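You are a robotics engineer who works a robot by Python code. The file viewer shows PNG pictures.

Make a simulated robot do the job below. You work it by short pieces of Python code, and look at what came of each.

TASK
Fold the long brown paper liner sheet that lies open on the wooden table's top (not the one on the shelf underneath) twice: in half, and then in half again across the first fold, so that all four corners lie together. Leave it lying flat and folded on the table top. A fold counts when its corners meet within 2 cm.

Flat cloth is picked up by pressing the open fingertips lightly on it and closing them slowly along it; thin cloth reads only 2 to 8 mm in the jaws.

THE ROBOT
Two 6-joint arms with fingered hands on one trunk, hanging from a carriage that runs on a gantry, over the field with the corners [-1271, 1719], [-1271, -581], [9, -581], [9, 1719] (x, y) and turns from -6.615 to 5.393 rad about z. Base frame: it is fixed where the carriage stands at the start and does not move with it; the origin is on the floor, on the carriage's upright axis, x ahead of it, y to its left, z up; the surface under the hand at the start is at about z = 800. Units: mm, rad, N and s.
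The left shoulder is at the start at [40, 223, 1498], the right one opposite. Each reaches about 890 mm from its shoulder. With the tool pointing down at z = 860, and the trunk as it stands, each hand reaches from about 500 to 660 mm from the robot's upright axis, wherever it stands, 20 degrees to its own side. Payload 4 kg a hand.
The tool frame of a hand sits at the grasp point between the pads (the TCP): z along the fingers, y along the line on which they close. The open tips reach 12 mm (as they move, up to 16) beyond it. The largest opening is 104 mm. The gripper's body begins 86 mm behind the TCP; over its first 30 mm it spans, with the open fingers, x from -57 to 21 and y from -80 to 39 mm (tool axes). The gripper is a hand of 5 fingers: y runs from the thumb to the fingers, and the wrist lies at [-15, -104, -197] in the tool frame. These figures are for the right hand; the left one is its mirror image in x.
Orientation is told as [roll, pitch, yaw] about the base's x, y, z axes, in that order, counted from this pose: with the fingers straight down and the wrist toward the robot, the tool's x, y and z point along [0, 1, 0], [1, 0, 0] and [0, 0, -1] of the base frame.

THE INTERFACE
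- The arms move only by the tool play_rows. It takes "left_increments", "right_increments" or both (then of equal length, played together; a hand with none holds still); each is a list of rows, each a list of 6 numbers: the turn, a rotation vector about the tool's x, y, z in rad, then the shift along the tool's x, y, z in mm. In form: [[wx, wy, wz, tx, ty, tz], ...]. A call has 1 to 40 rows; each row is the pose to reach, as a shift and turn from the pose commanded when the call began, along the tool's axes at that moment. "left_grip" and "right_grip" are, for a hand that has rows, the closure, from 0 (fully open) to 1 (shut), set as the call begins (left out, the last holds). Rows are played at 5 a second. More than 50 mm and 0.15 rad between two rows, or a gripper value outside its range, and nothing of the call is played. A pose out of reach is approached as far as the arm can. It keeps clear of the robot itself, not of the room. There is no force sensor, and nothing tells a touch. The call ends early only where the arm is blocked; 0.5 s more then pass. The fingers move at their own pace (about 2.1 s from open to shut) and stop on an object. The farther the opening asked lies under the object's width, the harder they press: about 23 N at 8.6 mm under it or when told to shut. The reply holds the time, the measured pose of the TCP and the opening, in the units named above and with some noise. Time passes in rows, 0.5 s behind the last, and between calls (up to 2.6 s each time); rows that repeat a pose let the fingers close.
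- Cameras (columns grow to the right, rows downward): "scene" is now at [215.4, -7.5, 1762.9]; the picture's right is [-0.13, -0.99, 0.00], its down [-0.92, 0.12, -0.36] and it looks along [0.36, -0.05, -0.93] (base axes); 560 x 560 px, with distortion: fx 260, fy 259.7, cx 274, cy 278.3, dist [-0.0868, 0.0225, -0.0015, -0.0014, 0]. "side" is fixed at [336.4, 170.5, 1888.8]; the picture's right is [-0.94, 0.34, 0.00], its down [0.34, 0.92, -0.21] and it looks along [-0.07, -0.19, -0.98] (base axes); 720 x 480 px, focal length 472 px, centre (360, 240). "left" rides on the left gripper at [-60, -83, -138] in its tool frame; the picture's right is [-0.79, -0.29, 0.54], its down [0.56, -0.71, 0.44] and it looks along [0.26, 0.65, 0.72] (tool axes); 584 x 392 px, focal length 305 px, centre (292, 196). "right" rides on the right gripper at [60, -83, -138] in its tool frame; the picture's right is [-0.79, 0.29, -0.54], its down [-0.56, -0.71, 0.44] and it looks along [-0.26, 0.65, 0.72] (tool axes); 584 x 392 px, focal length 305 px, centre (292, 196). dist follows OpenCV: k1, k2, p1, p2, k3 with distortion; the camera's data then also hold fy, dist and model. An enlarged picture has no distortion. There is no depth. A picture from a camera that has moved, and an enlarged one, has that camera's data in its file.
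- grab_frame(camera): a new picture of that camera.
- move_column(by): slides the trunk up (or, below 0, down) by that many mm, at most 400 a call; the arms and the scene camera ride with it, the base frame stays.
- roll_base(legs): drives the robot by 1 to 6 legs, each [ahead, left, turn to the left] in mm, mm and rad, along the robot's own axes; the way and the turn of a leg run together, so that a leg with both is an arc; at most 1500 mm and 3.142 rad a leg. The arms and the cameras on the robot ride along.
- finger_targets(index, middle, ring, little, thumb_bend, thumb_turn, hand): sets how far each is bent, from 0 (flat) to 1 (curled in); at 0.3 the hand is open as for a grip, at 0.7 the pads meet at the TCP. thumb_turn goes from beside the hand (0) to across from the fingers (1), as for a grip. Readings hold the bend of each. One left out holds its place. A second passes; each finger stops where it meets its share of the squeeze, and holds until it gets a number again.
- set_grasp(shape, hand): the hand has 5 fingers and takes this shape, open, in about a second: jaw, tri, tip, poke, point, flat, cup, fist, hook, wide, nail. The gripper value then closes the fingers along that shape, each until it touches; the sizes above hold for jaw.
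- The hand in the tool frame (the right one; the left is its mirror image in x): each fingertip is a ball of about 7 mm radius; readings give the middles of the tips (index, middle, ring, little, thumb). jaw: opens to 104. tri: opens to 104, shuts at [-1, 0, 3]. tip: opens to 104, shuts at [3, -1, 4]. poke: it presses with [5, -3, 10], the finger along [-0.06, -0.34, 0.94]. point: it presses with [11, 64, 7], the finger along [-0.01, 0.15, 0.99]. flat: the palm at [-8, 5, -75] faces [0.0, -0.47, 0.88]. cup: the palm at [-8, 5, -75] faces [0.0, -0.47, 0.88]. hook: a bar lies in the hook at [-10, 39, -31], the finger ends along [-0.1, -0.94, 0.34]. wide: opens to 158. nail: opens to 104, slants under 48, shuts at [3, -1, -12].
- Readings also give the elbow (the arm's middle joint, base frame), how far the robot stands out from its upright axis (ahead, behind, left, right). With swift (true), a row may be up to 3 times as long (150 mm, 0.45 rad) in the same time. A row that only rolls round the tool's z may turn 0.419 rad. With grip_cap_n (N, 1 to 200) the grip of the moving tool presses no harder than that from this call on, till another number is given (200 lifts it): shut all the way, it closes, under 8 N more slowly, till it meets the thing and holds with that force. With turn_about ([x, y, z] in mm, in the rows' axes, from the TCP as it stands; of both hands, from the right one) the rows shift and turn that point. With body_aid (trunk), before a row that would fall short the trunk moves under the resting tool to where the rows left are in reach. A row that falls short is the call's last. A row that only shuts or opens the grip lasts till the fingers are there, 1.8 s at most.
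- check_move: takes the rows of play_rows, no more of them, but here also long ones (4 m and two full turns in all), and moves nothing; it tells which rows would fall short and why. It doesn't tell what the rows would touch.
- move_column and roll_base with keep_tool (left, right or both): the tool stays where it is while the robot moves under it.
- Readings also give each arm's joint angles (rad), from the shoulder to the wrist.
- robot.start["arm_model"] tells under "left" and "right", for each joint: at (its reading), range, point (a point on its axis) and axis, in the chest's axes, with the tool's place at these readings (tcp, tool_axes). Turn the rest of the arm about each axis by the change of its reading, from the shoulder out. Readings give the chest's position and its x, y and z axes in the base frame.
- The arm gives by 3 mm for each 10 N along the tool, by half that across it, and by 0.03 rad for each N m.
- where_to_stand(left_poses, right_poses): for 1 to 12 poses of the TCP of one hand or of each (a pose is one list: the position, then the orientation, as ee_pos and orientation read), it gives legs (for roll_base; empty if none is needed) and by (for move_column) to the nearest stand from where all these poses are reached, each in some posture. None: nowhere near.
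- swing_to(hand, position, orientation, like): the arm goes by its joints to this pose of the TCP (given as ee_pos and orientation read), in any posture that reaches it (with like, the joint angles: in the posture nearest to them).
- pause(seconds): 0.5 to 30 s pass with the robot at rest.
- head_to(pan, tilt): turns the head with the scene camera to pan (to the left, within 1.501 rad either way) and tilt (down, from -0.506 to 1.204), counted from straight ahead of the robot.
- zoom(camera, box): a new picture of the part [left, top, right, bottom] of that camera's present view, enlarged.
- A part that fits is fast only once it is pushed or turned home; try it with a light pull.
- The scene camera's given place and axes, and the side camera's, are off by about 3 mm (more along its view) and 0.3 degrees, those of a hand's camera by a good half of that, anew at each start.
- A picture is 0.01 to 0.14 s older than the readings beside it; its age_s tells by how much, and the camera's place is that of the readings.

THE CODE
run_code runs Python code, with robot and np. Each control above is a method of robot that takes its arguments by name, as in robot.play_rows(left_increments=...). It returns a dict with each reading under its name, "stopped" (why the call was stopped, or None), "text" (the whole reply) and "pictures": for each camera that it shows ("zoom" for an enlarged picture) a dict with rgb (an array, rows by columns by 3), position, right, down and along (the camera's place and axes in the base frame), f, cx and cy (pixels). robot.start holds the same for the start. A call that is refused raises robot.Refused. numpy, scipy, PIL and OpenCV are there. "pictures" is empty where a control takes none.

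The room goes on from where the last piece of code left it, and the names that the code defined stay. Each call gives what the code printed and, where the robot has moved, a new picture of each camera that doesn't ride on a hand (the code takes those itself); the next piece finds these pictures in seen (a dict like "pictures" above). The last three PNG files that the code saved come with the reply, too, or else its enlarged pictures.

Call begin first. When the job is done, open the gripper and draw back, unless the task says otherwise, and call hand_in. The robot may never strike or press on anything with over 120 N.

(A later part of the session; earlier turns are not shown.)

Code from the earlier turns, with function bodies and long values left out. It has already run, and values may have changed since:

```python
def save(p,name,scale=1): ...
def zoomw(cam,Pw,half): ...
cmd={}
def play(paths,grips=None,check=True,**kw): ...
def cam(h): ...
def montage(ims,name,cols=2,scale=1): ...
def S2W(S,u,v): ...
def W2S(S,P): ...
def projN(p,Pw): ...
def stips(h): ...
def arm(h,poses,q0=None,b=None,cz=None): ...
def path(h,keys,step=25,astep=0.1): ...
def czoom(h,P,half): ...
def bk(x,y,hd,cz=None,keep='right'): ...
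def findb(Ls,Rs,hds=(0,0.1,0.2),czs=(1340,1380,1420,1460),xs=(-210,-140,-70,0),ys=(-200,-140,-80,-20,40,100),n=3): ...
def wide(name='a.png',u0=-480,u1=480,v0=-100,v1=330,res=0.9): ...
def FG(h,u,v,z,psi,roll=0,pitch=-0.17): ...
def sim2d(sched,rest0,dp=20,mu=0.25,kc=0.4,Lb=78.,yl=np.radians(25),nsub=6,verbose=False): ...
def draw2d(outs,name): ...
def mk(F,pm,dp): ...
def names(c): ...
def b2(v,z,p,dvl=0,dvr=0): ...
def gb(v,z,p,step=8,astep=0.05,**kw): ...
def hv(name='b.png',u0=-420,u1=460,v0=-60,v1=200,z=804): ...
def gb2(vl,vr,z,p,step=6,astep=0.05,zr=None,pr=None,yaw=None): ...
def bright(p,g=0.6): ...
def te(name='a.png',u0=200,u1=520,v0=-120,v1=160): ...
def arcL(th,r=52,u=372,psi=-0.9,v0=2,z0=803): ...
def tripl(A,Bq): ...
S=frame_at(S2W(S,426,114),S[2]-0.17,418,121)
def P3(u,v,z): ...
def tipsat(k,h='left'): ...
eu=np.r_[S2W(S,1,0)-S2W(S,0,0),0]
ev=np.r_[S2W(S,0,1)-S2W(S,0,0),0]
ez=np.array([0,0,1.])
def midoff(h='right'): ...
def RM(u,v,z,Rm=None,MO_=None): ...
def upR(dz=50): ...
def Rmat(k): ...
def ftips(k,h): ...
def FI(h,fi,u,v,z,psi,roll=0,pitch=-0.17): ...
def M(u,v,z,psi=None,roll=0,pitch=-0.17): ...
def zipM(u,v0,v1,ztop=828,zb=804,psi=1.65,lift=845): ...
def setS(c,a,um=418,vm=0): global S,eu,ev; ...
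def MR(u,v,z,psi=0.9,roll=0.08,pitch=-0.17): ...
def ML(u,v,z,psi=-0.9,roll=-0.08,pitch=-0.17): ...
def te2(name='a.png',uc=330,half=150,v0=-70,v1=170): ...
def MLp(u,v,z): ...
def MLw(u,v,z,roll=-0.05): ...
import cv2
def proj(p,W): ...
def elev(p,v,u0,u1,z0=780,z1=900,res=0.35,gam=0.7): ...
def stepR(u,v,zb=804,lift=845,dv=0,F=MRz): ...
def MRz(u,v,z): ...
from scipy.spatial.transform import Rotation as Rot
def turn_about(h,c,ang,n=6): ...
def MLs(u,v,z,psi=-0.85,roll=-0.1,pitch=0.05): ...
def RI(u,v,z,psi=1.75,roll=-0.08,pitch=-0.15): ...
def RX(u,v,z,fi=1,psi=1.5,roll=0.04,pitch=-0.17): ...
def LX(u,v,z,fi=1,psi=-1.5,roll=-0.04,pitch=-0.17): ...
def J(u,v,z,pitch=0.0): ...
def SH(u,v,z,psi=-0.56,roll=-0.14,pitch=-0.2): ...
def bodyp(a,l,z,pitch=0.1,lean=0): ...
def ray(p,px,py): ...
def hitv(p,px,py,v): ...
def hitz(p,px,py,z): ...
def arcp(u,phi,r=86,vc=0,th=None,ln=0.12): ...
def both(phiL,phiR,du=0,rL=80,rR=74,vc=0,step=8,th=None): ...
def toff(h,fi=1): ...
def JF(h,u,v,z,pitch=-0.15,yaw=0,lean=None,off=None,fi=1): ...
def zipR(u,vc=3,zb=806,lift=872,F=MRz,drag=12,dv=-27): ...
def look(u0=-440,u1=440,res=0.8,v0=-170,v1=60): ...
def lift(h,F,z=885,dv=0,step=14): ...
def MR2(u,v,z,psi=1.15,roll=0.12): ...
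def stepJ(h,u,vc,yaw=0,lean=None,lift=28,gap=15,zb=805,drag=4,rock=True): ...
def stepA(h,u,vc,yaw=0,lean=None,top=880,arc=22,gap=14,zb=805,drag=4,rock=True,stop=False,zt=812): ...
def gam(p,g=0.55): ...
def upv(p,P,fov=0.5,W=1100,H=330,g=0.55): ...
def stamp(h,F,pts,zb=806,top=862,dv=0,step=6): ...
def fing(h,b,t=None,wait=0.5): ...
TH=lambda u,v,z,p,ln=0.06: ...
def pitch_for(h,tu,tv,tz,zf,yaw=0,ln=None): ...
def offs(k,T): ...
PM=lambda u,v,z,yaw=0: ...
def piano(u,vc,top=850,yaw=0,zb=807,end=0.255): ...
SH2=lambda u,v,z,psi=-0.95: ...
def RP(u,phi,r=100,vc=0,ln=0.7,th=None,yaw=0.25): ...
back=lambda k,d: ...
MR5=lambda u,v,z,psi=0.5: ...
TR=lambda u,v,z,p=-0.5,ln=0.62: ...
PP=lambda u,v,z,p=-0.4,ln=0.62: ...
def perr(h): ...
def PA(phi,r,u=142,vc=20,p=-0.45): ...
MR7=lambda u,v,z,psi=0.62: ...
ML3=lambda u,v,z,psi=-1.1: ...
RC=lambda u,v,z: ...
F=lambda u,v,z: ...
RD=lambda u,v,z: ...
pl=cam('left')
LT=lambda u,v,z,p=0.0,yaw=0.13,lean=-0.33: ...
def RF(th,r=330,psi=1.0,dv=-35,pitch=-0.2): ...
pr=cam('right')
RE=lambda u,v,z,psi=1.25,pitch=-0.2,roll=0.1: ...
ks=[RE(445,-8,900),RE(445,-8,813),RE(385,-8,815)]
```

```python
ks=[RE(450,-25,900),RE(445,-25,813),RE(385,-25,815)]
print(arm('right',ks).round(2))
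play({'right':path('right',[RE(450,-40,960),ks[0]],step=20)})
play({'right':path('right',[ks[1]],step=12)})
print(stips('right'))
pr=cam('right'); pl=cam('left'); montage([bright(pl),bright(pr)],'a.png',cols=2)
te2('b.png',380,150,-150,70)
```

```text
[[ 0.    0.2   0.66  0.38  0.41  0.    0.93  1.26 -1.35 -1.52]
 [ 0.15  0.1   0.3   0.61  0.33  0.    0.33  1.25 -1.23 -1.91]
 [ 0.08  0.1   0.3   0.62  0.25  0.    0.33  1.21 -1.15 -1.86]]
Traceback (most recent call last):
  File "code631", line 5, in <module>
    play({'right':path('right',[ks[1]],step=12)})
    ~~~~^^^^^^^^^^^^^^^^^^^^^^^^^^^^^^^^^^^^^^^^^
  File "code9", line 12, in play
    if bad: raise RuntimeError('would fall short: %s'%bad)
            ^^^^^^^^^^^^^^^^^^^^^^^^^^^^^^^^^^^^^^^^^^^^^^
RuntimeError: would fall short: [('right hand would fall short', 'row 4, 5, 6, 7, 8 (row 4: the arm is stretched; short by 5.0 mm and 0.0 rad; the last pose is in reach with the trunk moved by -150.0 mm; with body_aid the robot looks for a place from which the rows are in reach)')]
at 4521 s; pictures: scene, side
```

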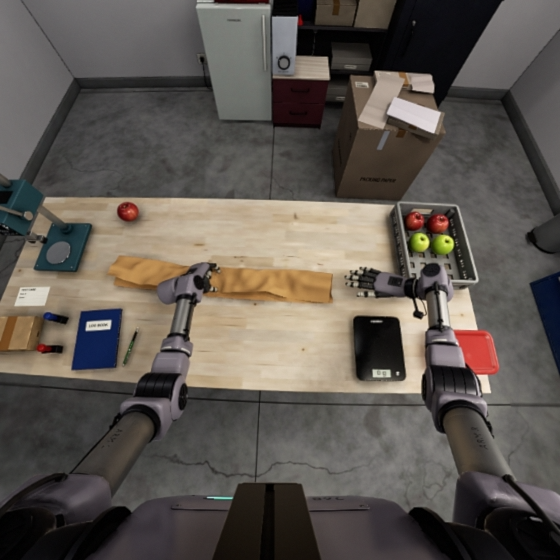

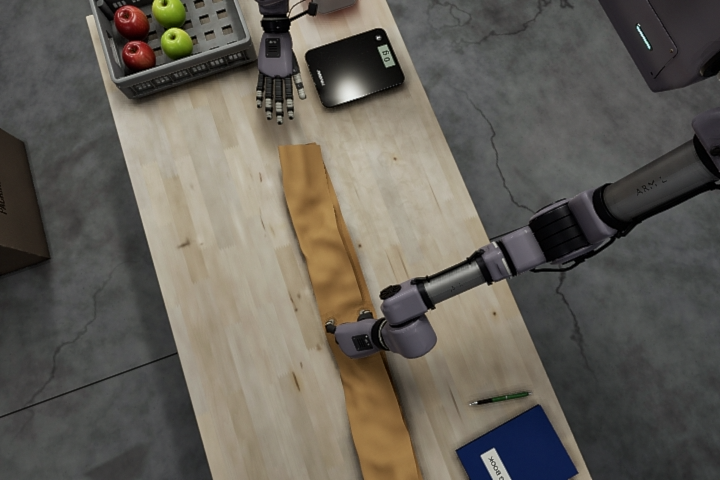

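```python
def RF(th,r=345,psi=1.2,dv=-28,pitch=-0.2):
    u=1+r*np.cos(th)+9*np.sin(th); z=803+r*np.sin(th)-9*np.cos(th)
    return RE(u,dv,max(z,812),psi,pitch)
Ls=[cmd['left']]
Rs=[RE(445,-25,813),RE(385,-25,815),RF(0.5),RF(0.9),RF(1.2,345,1.2)]
b=findb(Ls,Rs,hds=(0.03,),czs=(1400,1425,1450),xs=(-210,-180,-150,-120),ys=(-120,-80,-40,0),n=6)
```

```text
(-0.07, 0.03, 1400, -150, -40, [0.0, 0.42, 0.25, -0.16, 1.45, 1062.44, -0.88], [0.0, 0.08, 0.09, -0.16, 0.61, 1068.48, -1.31])
(-0.07, 0.03, 1400, -120, -40, [0.0, 0.42, 0.24, -0.17, 1.55, 1059.87, -0.89], [0.0, 0.17, 0.05, -0.19, 0.88, 1063.2, -1.27])
(-0.09, 0.03, 1425, -120, -40, [0.0, 0.4, 0.25, -0.15, 1.45, 1084.57, -0.81], [0.0, 0.06, 0.11, -0.18, 0.55, 1085.68, -1.27])
at 4521 s; pictures: none, as the robot has not moved
```

```python
play({'right':path('right',[RE(440,-40,915)],step=12)})
bk(-150,-50,0.03,1400,keep='both')
play({'left':path('left',[LT(-10,-106,807,0.02)],step=5)})
print(stips('left'))
play({'right':path('right',[RE(442,-25,880),RE(442,-25,814)],step=12)})
print(stips('right'))
pr=cam('right'); pl=cam('left'); montage([bright(pl),bright(pr)],'a.png',cols=2)
wide('w.png',-480,520,-200,110,res=0.95)
```

```text
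col None 1400.9 [-19.  -62.8 813.4] [528.2 -84.3 874.6]
[-152.7, -49.6, 0.032] None [528.2 -84.3 874.6] [-19.  -62.8 813.4]
[[-13.0, -24.0, 810.0], [-42.0, -69.0, 854.0], [-60.0, -74.0, 858.0], [-76.0, -79.0, 858.0], [-12.0, -96.0, 809.0]]
[[443.0, -50.0, 820.0], [441.0, -23.0, 814.0], [458.0, -2.0, 813.0], [490.0, 13.0, 819.0], [476.0, -86.0, 836.0]]
at 4533 s; pictures: scene, side, a.png, w.png
```

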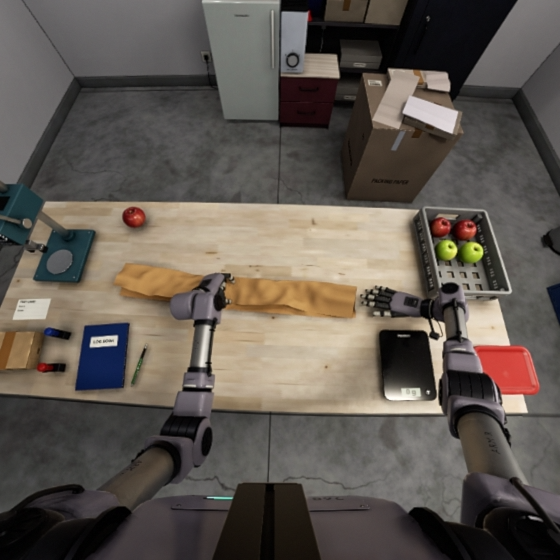

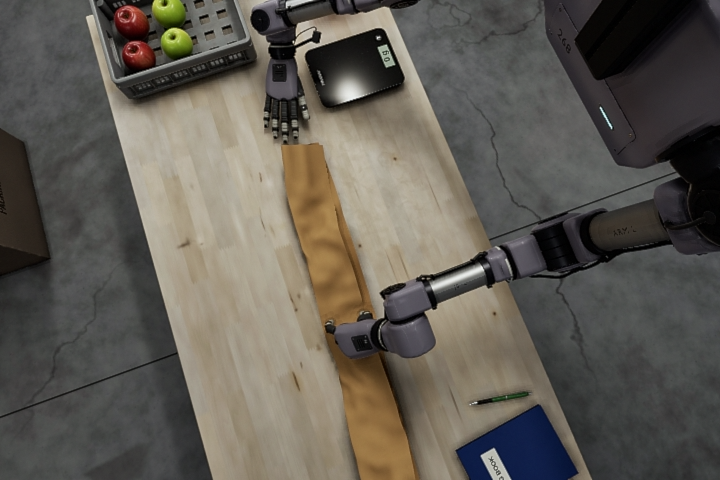

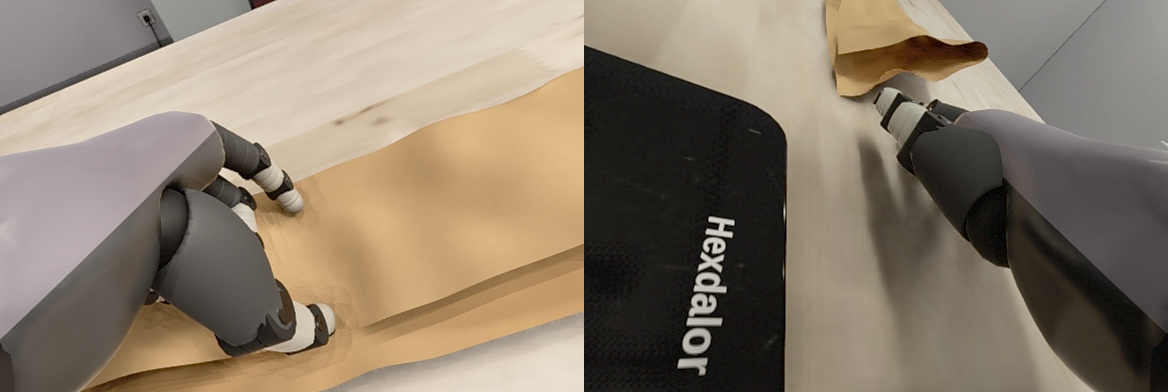

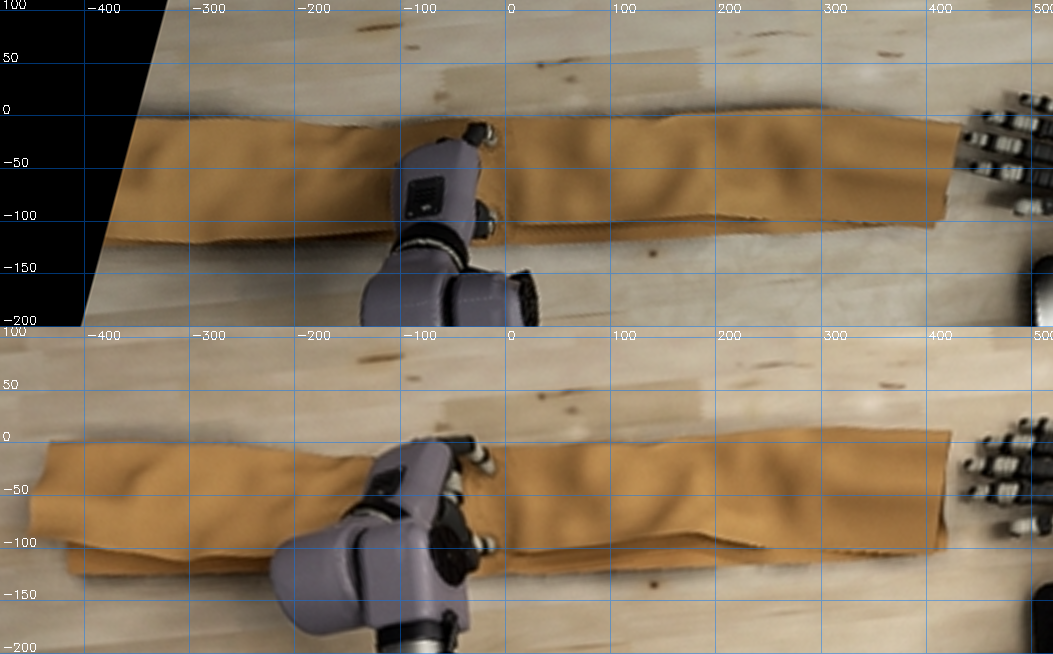

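```python
def elevu(p,u,v0,v1,z0=785,z1=900,res=0.25,g=0.65,flip=False):
    V,Z=np.meshgrid(np.arange(v0,v1,res),np.arange(z1,z0,-res))
    W=np.r_[S[:2],0]+u*eu+V[...,None]*ev+Z[...,None]*ez
    uv=projN(p,W).astype(np.float32)
    im=gam(np.ascontiguousarray(cv2.remap(p['rgb'],uv[...,0],uv[...,1],cv2.INTER_CUBIC)),g)
    im=np.ascontiguousarray(im); ov=im.copy()
    for v in range(int(np.ceil(v0/20)*20),int(v1),20):
        c=int((v-v0)/res); cv2.line(ov,(c,0),(c,im.shape[0]),(0,120,255),1); cv2.putText(im,str(v),(c+2,12),0,0.4,(0,0,255),1); cv2.putText(ov,str(v),(c+2,12),0,0.4,(0,0,255),1)
    for z in range(800,int(z1),20):
        r_=int((z1-z)/res); cv2.line(ov,(0,r_),(im.shape[1],r_),(0,120,255),1); cv2.putText(im,str(z),(2,r_-2),0,0.4,(0,0,255),1); cv2.putText(ov,str(z),(2,r_-2),0,0.4,(0,0,255),1)
    return cv2.addWeighted(im,0.65,ov,0.35,0)
pz=czoom('right',np.r_[S2W(S,414,-55),835],110)
save(elevu(pz,413,-140,30),'a.png')
```

```text
at 4533 s; pictures: a.png
```

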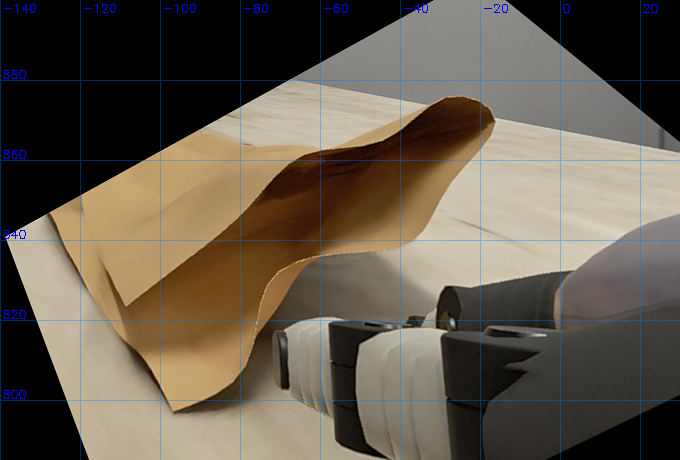

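```python
RE2=lambda u,v,z,psi=1.25,pitch=-0.2,roll=-0.2: FI('right',1,u,v,z,psi,roll,pitch)
k=RE2(442,-4,813); print(ftips(k,'right').round(0))
for nm,o in (('wrist',[-15,-104,-197]),('cam',[60,-83,-138])): print(nm,(k[0]+k[1]@np.array(o)).round(0))
print(arm('right',[k,RE2(370,-4,815)]).round(2))
```

```text
[[445. -31. 810.]
 [442.  -4. 813.]
 [459.  15. 820.]
 [490.  28. 832.]
 [477. -70. 819.]]
wrist [ 247. -559.  943.]
cam [ 202. -504.  875.]
[[ 0.    0.18  0.87  0.26  0.5   0.    0.9   1.44 -1.13 -1.91]
 [ 0.    0.26  0.79  0.16  0.39  0.    1.14  1.29 -1.08 -1.72]]
at 4533 s; pictures: none, as the robot has not moved
```

```python
play({'right':path('right',[RE2(442,-5,816),RE2(442,-5,814),RE2(368,-5,814)],step=8,astep=0.08)})
def RF(th,r=362,psi=1.25,dv=-8,pitch=-0.2,roll=-0.2):
    u=1+r*np.cos(th)+9*np.sin(th); z=803+r*np.sin(th)-9*np.cos(th)
    return RE2(u,dv,max(z,814),psi,pitch,roll)
play({'right':path('right',[RF(t) for t in (0.1,0.2,0.3,0.4)],step=12)})
pr=cam('right'); pl=cam('left'); montage([bright(pl),bright(pr)],'a.png',cols=2)
print(stips('right'))
```

```text
[[341.0, -36.0, 935.0], [339.0, -8.0, 937.0], [356.0, 12.0, 944.0], [387.0, 24.0, 956.0], [373.0, -75.0, 944.0]]
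at 4541 s; pictures: scene, side, a.png
```

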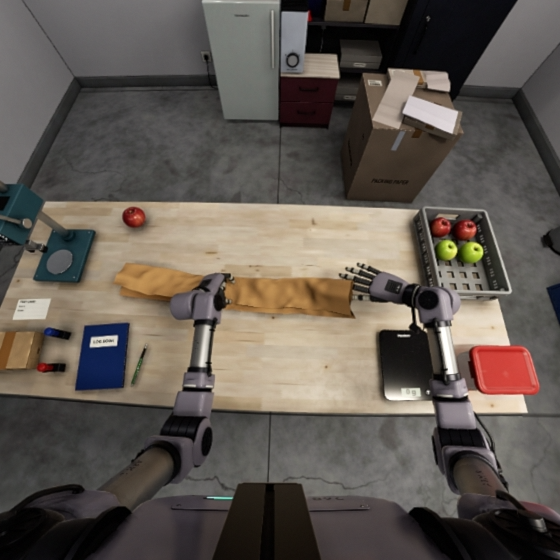

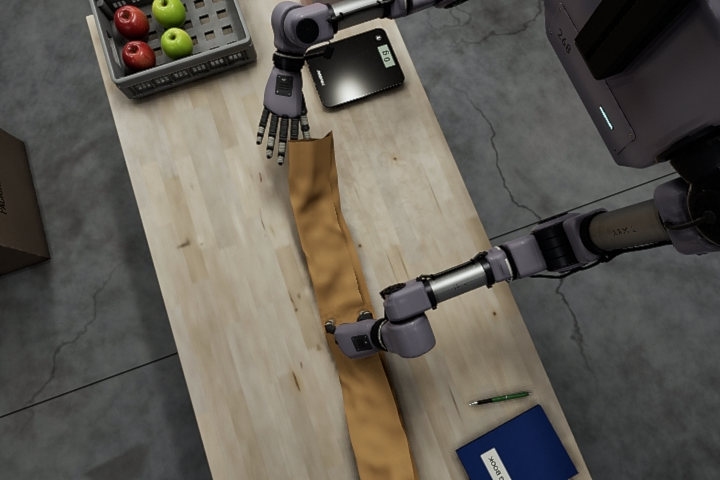

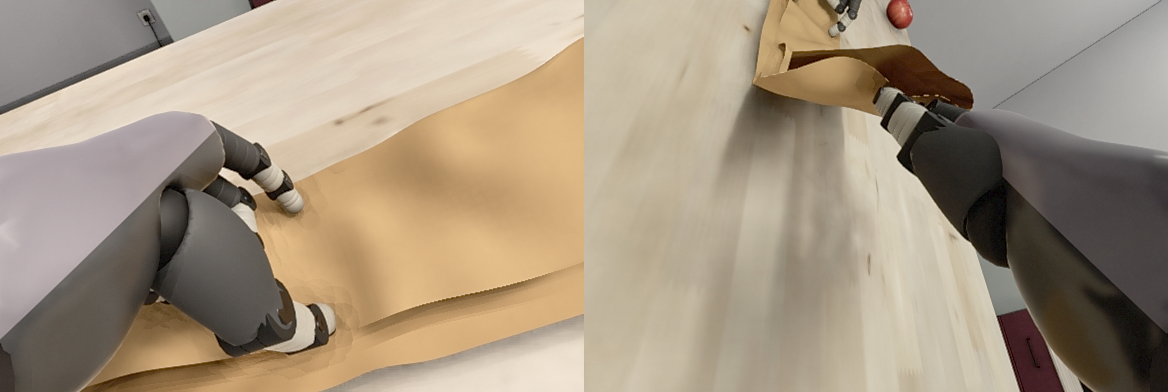

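```python
wide('w.png',-60,520,-200,110,res=0.6)
pr=czoom('right',np.r_[S2W(S,300,-70),860],170); save(upv(pr,np.r_[S2W(S,300,-70),870],0.5,900,600),'a.png')
```

```text
at 4541 s; pictures: w.png, a.png
```

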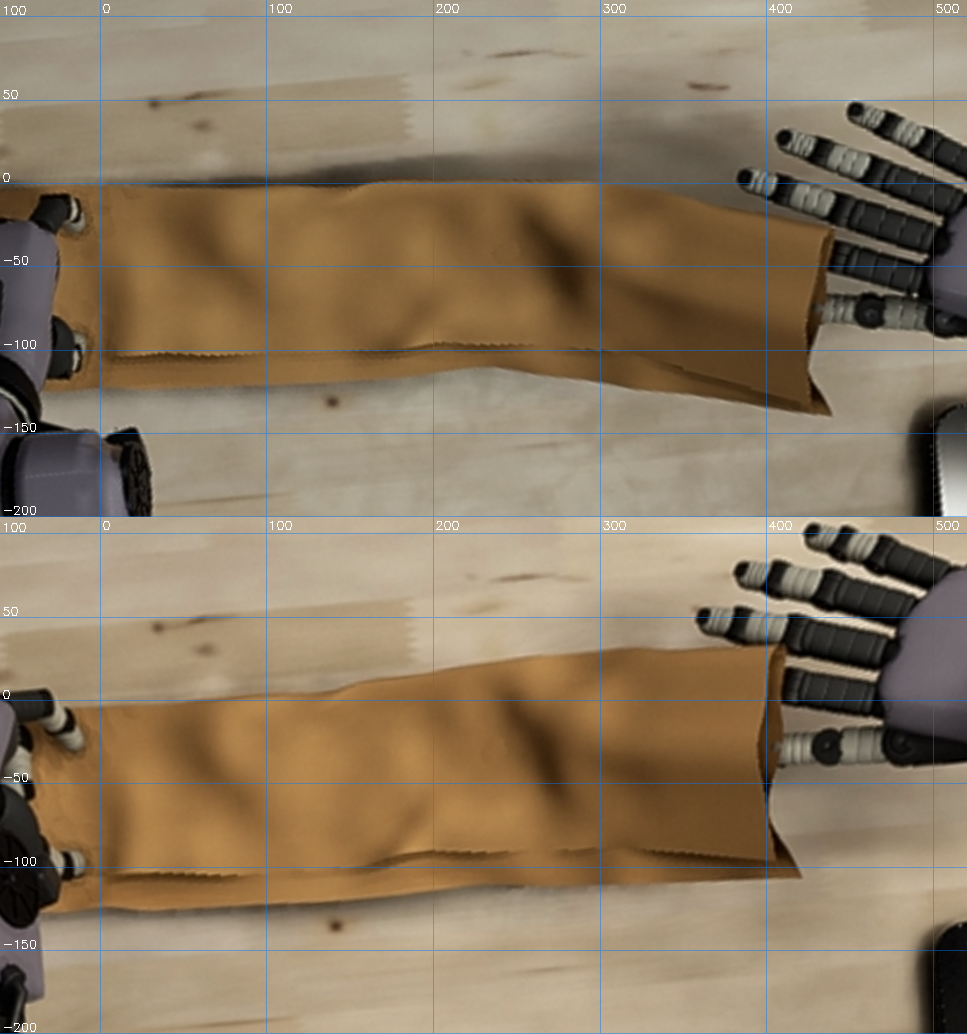

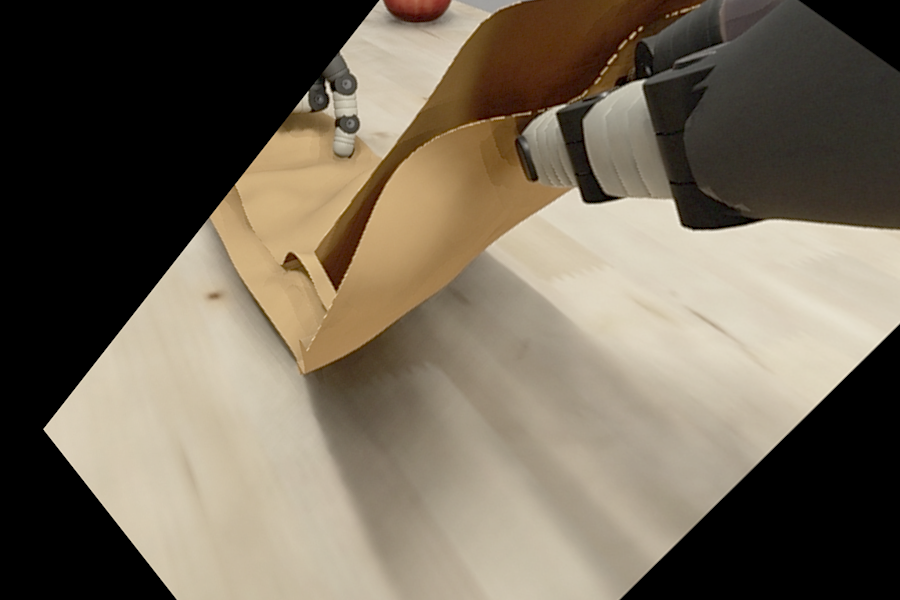

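```python
RE3=lambda u,v,z,psi=1.15,roll=-0.1,pitch=-0.2: FI('right',1,u,v,z,psi,roll,pitch)
ks=[RE3(335,-18,890,1.25,-0.2),RE3(310,-25,845,1.2,-0.15),RE3(280,-28,822,1.15),RE3(235,-28,822,1.1),RE3(228,-28,850,1.1),RE3(218,-28,885,1.1)]
print(arm('right',ks).round(2))
play({'right':path('right',ks,step=10)})
pr=cam('right'); pl=cam('left'); montage([bright(pl),bright(pr)],'a.png',cols=2)
wide('w.png',-60,520,-200,110,res=0.7)
```

```text
[[ 0.    0.36  0.81  0.    0.41  0.    1.59  1.16 -1.12 -1.38]
 [ 0.    0.35  0.7   0.01  0.3   0.    1.49  1.09 -1.08 -1.41]
 [ 0.    0.35  0.61  0.01  0.21  0.    1.44  1.01 -1.04 -1.37]
 [ 0.    0.36  0.48 -0.02  0.08  0.    1.49  0.85 -1.01 -1.3 ]
 [ 0.    0.39  0.47 -0.04  0.06  0.    1.6   0.79 -1.07 -1.22]
 [ 0.    0.41  0.44 -0.05  0.04  0.    1.72  0.73 -1.15 -1.14]]
at 4547 s; pictures: scene, side, a.png, w.png
```

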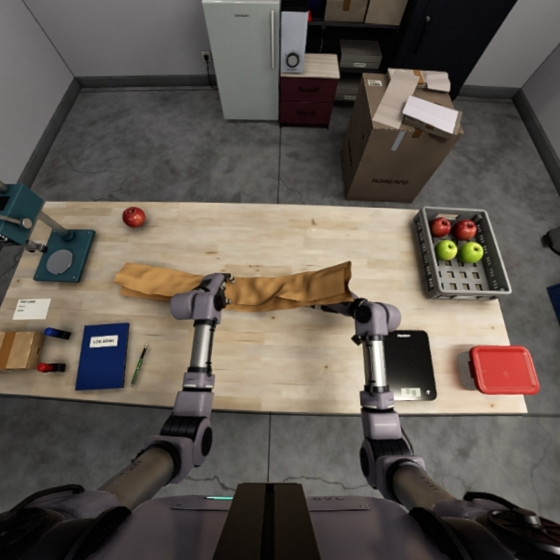

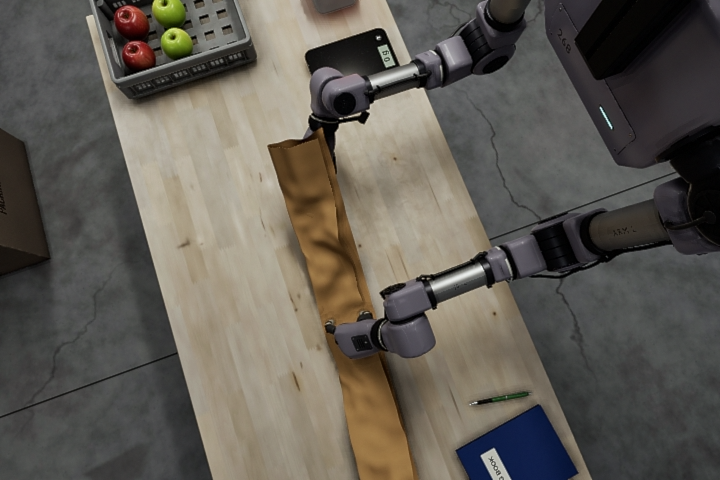

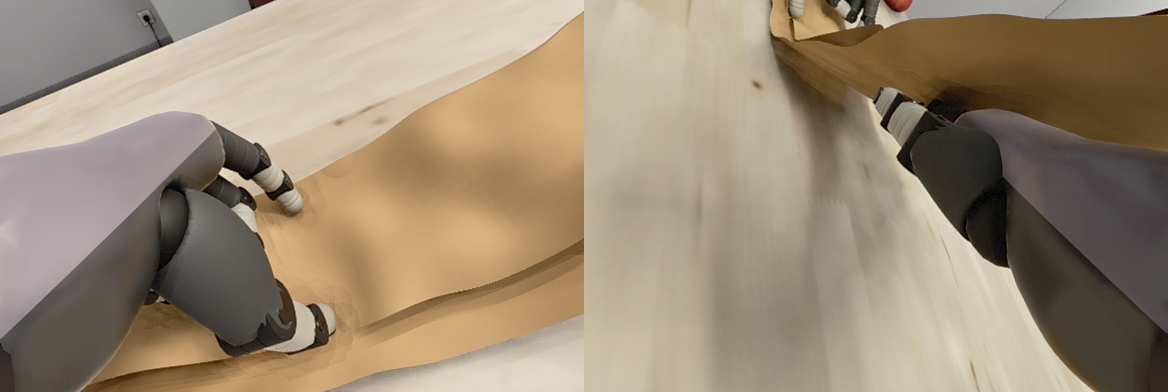

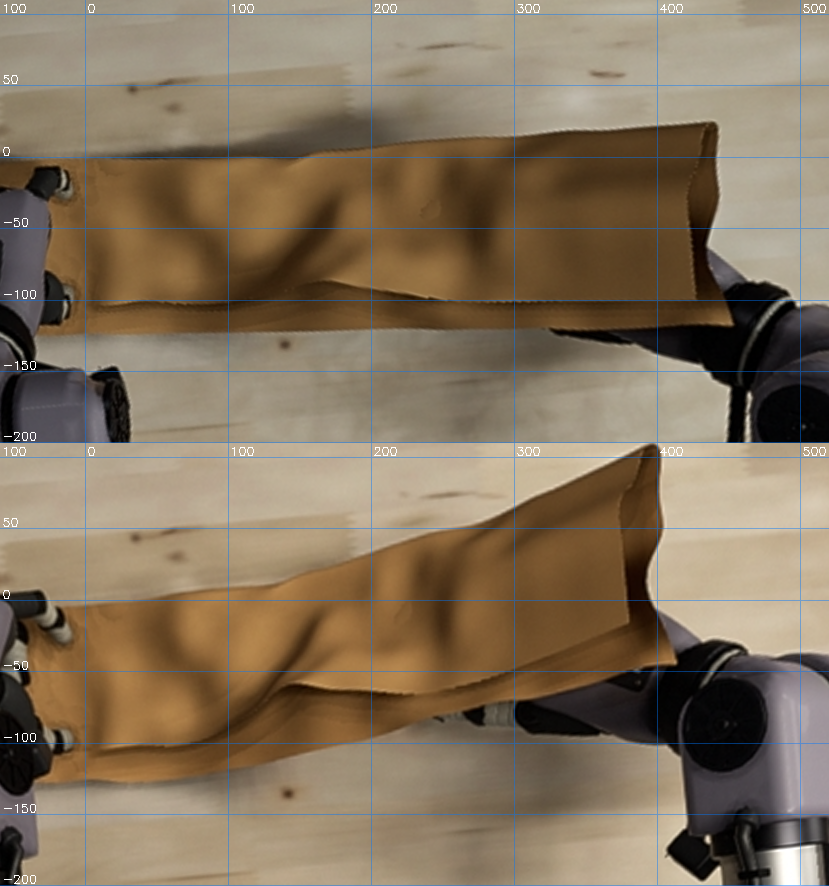

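```python
def RF(th,r=225,psi=1.1,dv=-35,pitch=-0.35,roll=-0.05):
    u=1+r*np.cos(th)+9*np.sin(th); z=803+r*np.sin(th)-9*np.cos(th)
    return FI('right',1,u,dv,z,psi,roll,pitch)
ks=[RF(0.5,228,pitch=-0.28),RF(0.65),RF(0.8,220),RF(0.9,215)]
print(arm('right',ks).round(2))
play({'right':path('right',ks,step=10)})
pr=cam('right'); pl=cam('left'); montage([bright(pl),bright(pr)],'a.png',cols=2)
z1=zoomw('scene',np.r_[S2W(S,100,-60),900],80); z2=zoomw('side',np.r_[S2W(S,100,-60),900],130)
montage([z1['rgb'],z2['rgb']],'b.png',cols=2)
```

```text
[[ 0.    0.4   0.45 -0.07  0.05  0.    1.75  0.83 -1.15 -1.13]
 [ 0.    0.39  0.42 -0.08  0.01  0.    1.8   0.85 -1.15 -1.13]
 [ 0.    0.4   0.33 -0.07 -0.07  0.    1.86  0.75 -1.22 -1.09]
 [ 0.    0.4   0.26 -0.06 -0.14  0.    1.88  0.69 -1.25 -1.08]]
at 4551 s; pictures: scene, side, a.png, b.png
```

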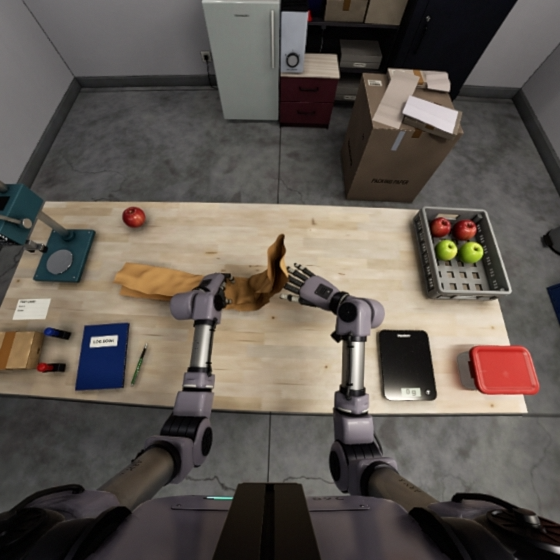

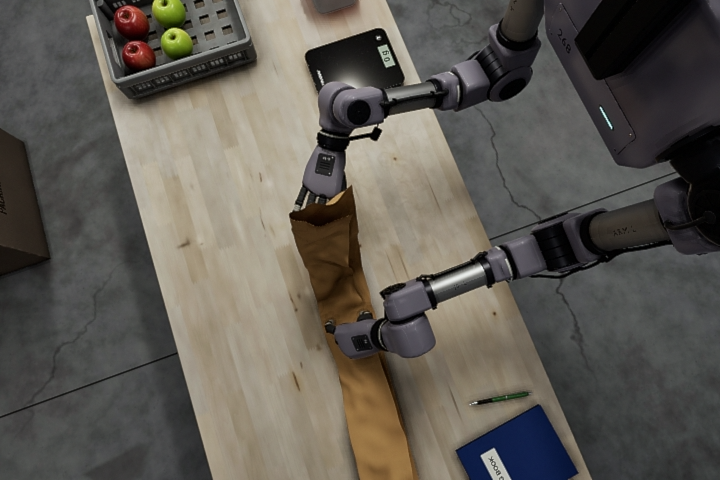

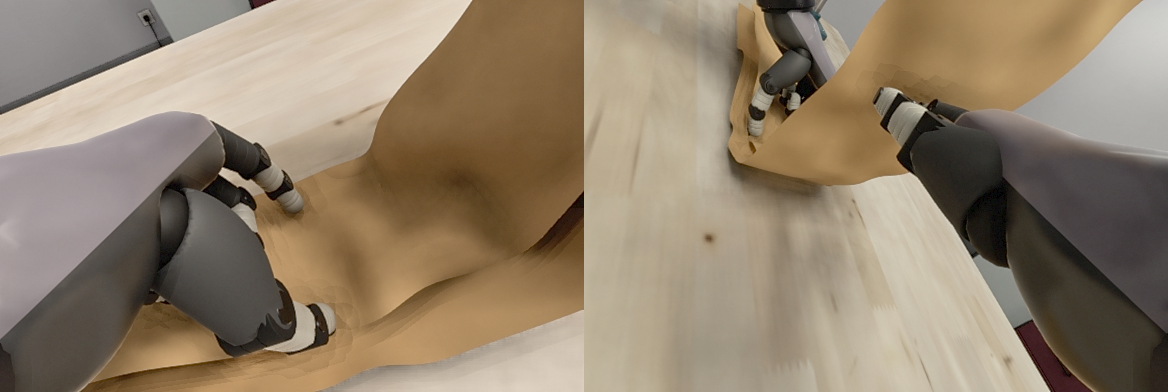

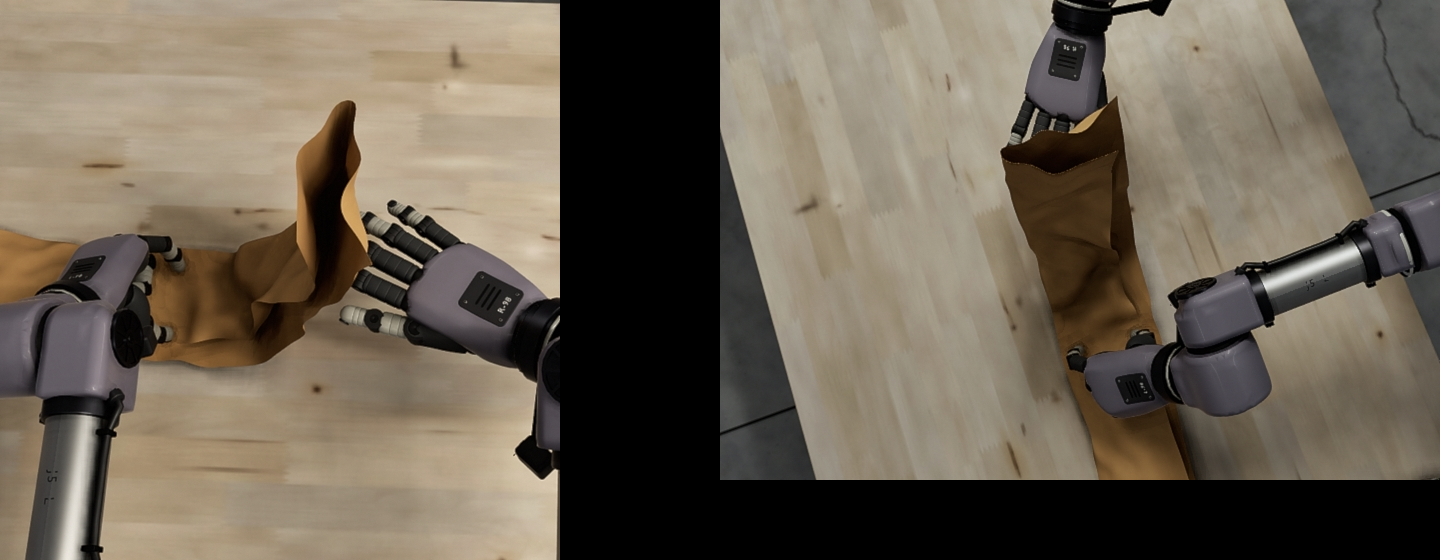

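```python
LT2=lambda lean: JF('left',-11,-98,807.5,0.02,0.13,lean,off=toff('left',4))
oT=toff('left',4); oI=toff('left',0)
def rotl(k,a):
    A=k[0]+k[1]@oT; Bq=k[0]+k[1]@oI; ax=(Bq-A)/np.linalg.norm(Bq-A); Rm=Rot.from_rotvec(ax*a).as_matrix()
    return (A+Rm@(k[0]-A),Rm@k[1])
kL=rotl(cmd['left'],-0.2)
wr=lambda k,h: (lambda w: np.round(np.r_[W2S(S,w),w[2]]))(k[0]+k[1]@np.array([-15 if h=='right' else 15,-104,-197]))
print(wr(cmd['left'],'left'),wr(kL,'left'))
RP=lambda u,z,v=-58,psi=1.45,pitch=-0.3,roll=0.0: FI('right',1,u,v,z,psi,roll,pitch)
Rs=[RP(120,900),RP(80,850),RP(22,845)]
print([wr(k,'right') for k in Rs]); print(ftips(Rs[-1],'right').round(0))
b=findb([kL],Rs,hds=(0.03,0.1,0.17),czs=(1400,),xs=(-240,-210,-180,-150),ys=(-80,-60,-40,-20,0,20,40),n=5)
```

```text
[ -81. -174.  993.] [-116. -174.  975.]
[array([ 372.,  -84., 1007.]), array([332., -84., 957.]), array([274., -84., 952.])]
[[  30.  -84.  846.]
 [  22.  -58.  845.]
 [  35.  -35.  847.]
 [  64.  -14.  851.]
 [  71. -114.  856.]]
(-0.0, 0.17, 1400, -240, -60, [0.0, 0.19, 0.28, -0.12, 0.76, 1122.03, -0.77], [0.0, 0.17, 0.31, -0.1, 0.76, 1084.25, -1.04])
(-0.01, 0.03, 1400, -210, 0, [0.0, 0.34, 0.27, -0.13, 1.16, 1079.01, -0.81], [0.0, 0.2, 0.28, -0.12, 0.83, 1085.83, -1.16])
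(-0.01, 0.17, 1400, -240, -80, [0.0, 0.18, 0.31, -0.09, 0.75, 1123.88, -0.78], [0.0, 0.15, 0.27, -0.13, 0.71, 1084.68, -1.01])
(-0.01, 0.17, 1400, -210, -60, [0.0, 0.28, 0.27, -0.13, 0.99, 1097.06, -0.84], [0.0, 0.26, 0.28, -0.12, 0.99, 1071.77, -1.09])
(-0.02, 0.03, 1400, -180, 0, [0.0, 0.37, 0.26, -0.14, 1.29, 1069.09, -0.85], [0.0, 0.28, 0.26, -0.14, 1.04, 1072.8, -1.21])
at 4551 s; pictures: none, as the robot has not moved
```

```python
k0=cmd['left']
bk(-195,0,0.03,keep='both')
play({'left':path('left',[k0,kL],step=5,astep=0.05)})
print(stips('left'),stips('right'))
play({'right':path('right',[RP(150,950,-50,1.3,-0.3),RP(128,905,-58)],step=10)})
pr=cam('right'); pl=cam('left'); montage([bright(pl),bright(pr)],'a.png',cols=2)
z1=zoomw('scene',np.r_[S2W(S,60,-60),900],80); z2=zoomw('side',np.r_[S2W(S,60,-60),900],130)
montage([z1['rgb'],z2['rgb']],'b.png',cols=2)
```

```text
[-174.4, -22.0, 0.033] None [221.1 -84.3 910.4] [-16.3 -63.9 812.6]
[[-14.0, -24.0, 811.0], [-52.0, -68.0, 848.0], [-70.0, -73.0, 848.0], [-86.0, -78.0, 845.0], [-14.0, -97.0, 810.0]] [[140.0, -62.0, 966.0], [141.0, -35.0, 965.0], [162.0, -17.0, 968.0], [196.0, -8.0, 973.0], [167.0, -106.0, 972.0]]
at 4559 s; pictures: scene, side, a.png, b.png
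```

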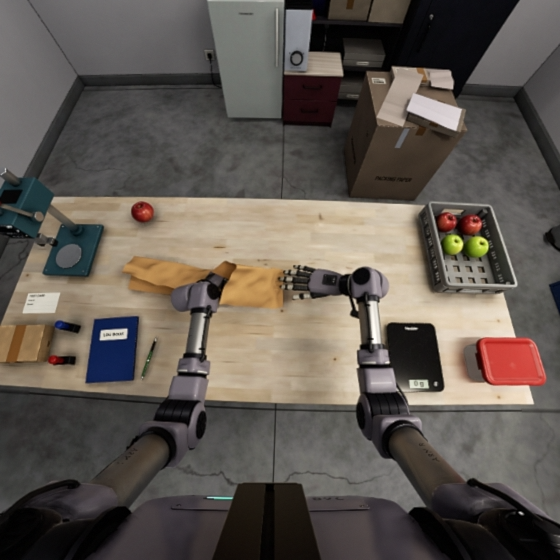

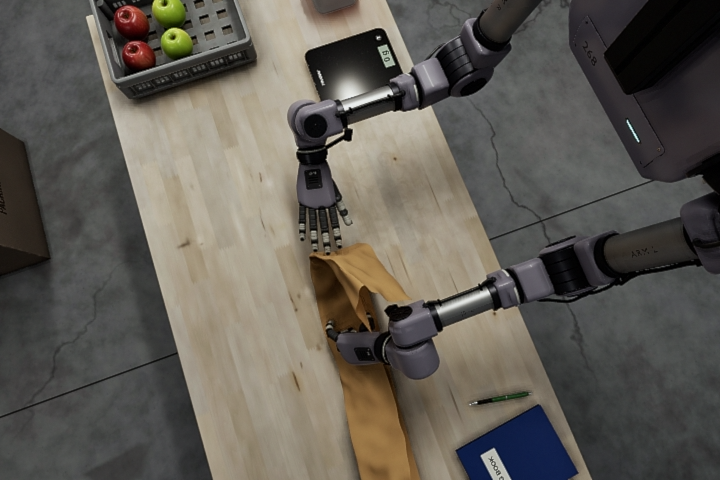

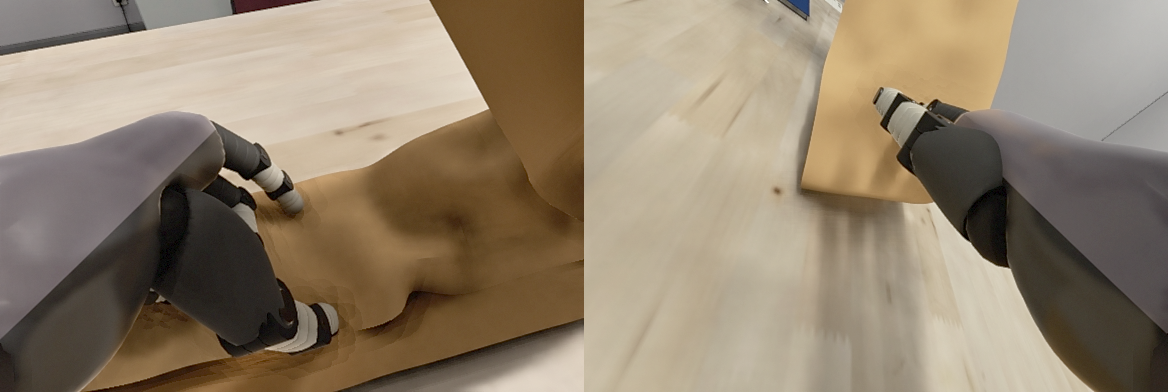

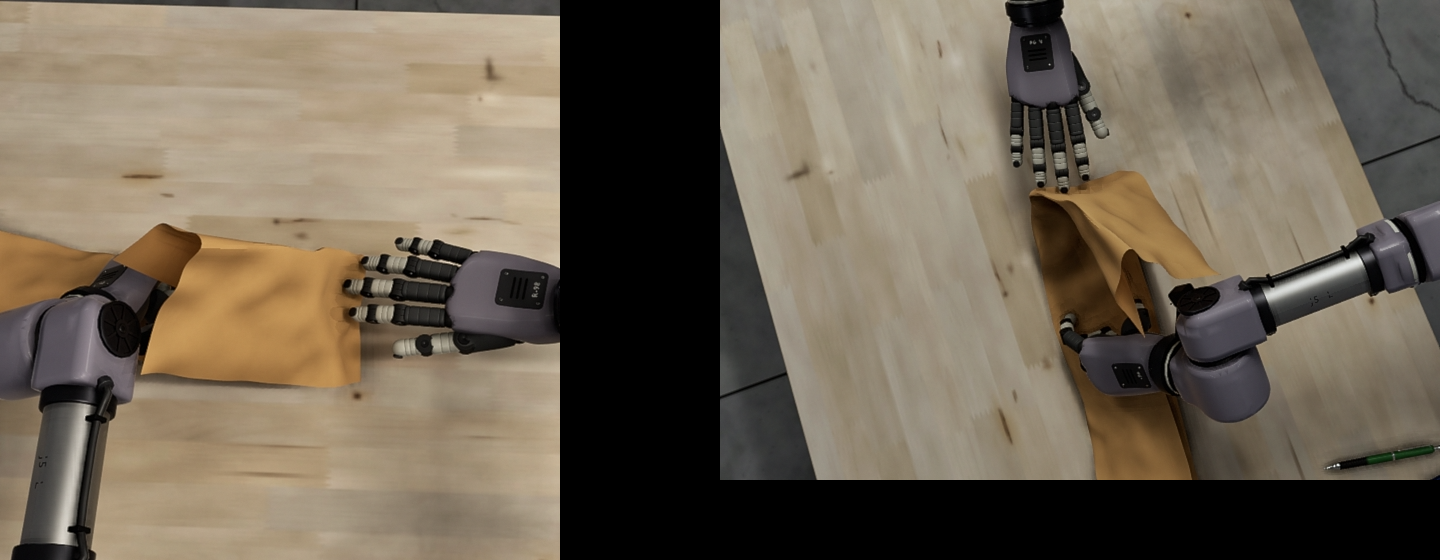

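```python
z1=zoomw('scene',np.r_[S2W(S,30,-90),920],50); z2=zoomw('side',np.r_[S2W(S,30,-90),920],80)
montage([bright(z1),bright(z2)],'b.png',cols=2)
print(z1['position'],z2['position'])
zs1,zs2=z1,z2
def tri(p1,a,p2,b):
    o1,d1=ray(p1,*a); o2,d2=ray(p2,*b); A=np.c_[d1,-d2]; t=np.linalg.lstsq(A,o2-o1,rcond=None)[0]; P1=o1+t[0]*d1; P2=o2+t[1]*d2; P=(P1+P2)/2
    return np.round(np.r_[W2S(S,P),P[2],np.linalg.norm(P1-P2)])
```

```text
[  40.2  -15.2 1666.3] [ 336.4  170.5 1888.8]
at 4559 s; pictures: b.png
```

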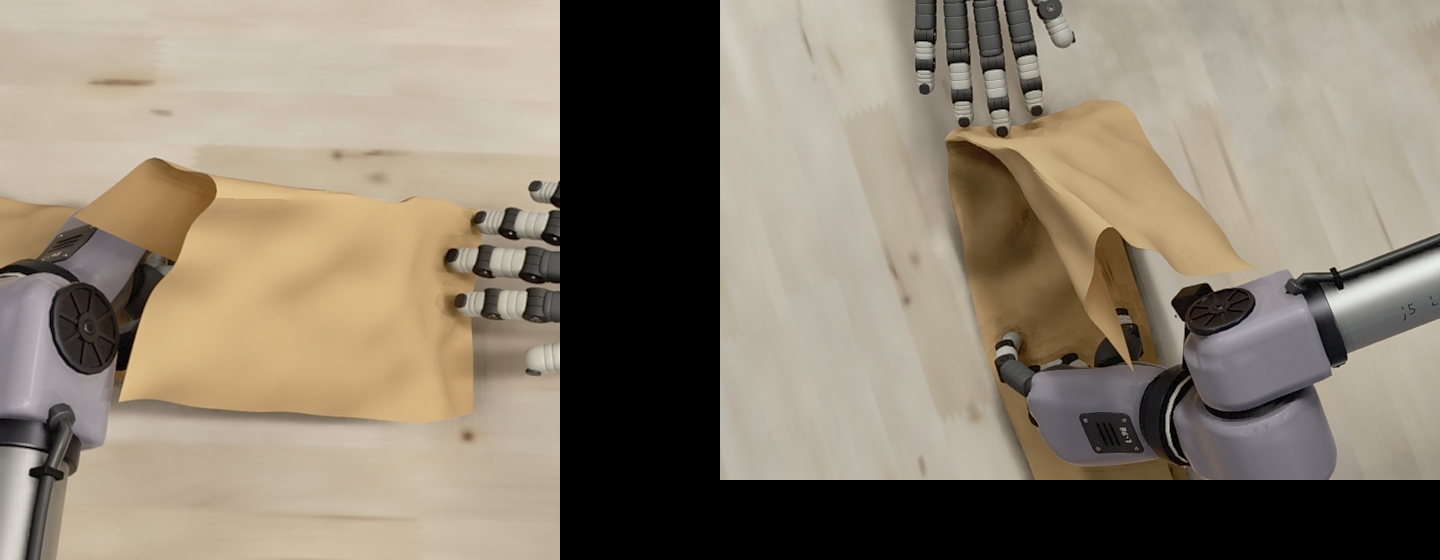

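```python
print('Bcorner',tri(zs1,(120,402),zs2,(533,268)))
print('rim a',tri(zs1,(215,186),zs2,(390,228)),'rim b',tri(zs1,(155,158),zs2,(366,290)))
print("B' corner",tri(zs1,(75,218),zs2,(412,372)))
print('knee near',tri(zs1,(420,422),zs2,(410,112)),'knee rim',tri(zs1,(415,198),zs2,(285,152)))
print(wr(cmd['left'],'left'), np.round(np.r_[W2S(S,cmd['left'][0]+cmd['left'][1]@np.array([-60,-83,-138])),(cmd['left'][0]+cmd['left'][1]@np.array([-60,-83,-138]))[2]]))
```

```text
Bcorner [ -24. -189. 1001.    2.]
rim a [  16. -106. 1077.    1.] rim b [ -15.  -85. 1059.    5.]
B' corner [ -65.  -99. 1002.    0.]
knee near [ 115. -150.  877.    1.] knee rim [ 97. -55. 967.   7.]
[-116. -174.  975.] [ -25. -143.  961.]
at 4559 s; pictures: none, as the robot has not moved
```

```python
play({'right':path('right',[RP(230,930,-90,1.3),RP(330,960,-160,1.0)],step=15)})
Ls=[cmd['left'],rotl(cmd['left'],0.5),rotl(cmd['left'],0.9),rotl(cmd['left'],1.1)]
print([wr(k,'left') for k in Ls])
b=findb(Ls,[],hds=(0.03,0.2,0.35),czs=(1400,),xs=(-240,-200,-160),ys=(-300,-250,-200,-150),n=5)
z1=zoomw('scene',np.r_[S2W(S,30,-90),920],60); z2=zoomw('side',np.r_[S2W(S,30,-90),920],100)
montage([bright(z1),bright(z2)],'b.png',cols=2)
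```

```text
[array([-116., -174.,  975.]), array([ -22., -173., 1005.]), array([  56., -171.,  995.]), array([  93., -170.,  978.])]
(0.07, 0.03, 1400, -160, -250, [0.0, 0.22, 0.38, -0.02, 1.14, 1059.21, -0.62], [])
(0.05, 0.03, 1400, -160, -300, [0.0, 0.2, 0.48, 0.08, 0.96, 1060.96, -0.59], [])
(0.04, 0.03, 1400, -200, -250, [0.0, 0.19, 0.38, -0.02, 0.91, 1069.04, -0.59], [])
(0.01, 0.03, 1400, -240, -200, [0.0, 0.16, 0.31, -0.09, 0.78, 1084.85, -0.59], [])
(0.01, 0.03, 1400, -200, -200, [0.0, 0.21, 0.3, -0.11, 1.01, 1068.74, -0.63], [])
at 4564 s; pictures: scene, side, b.png
```

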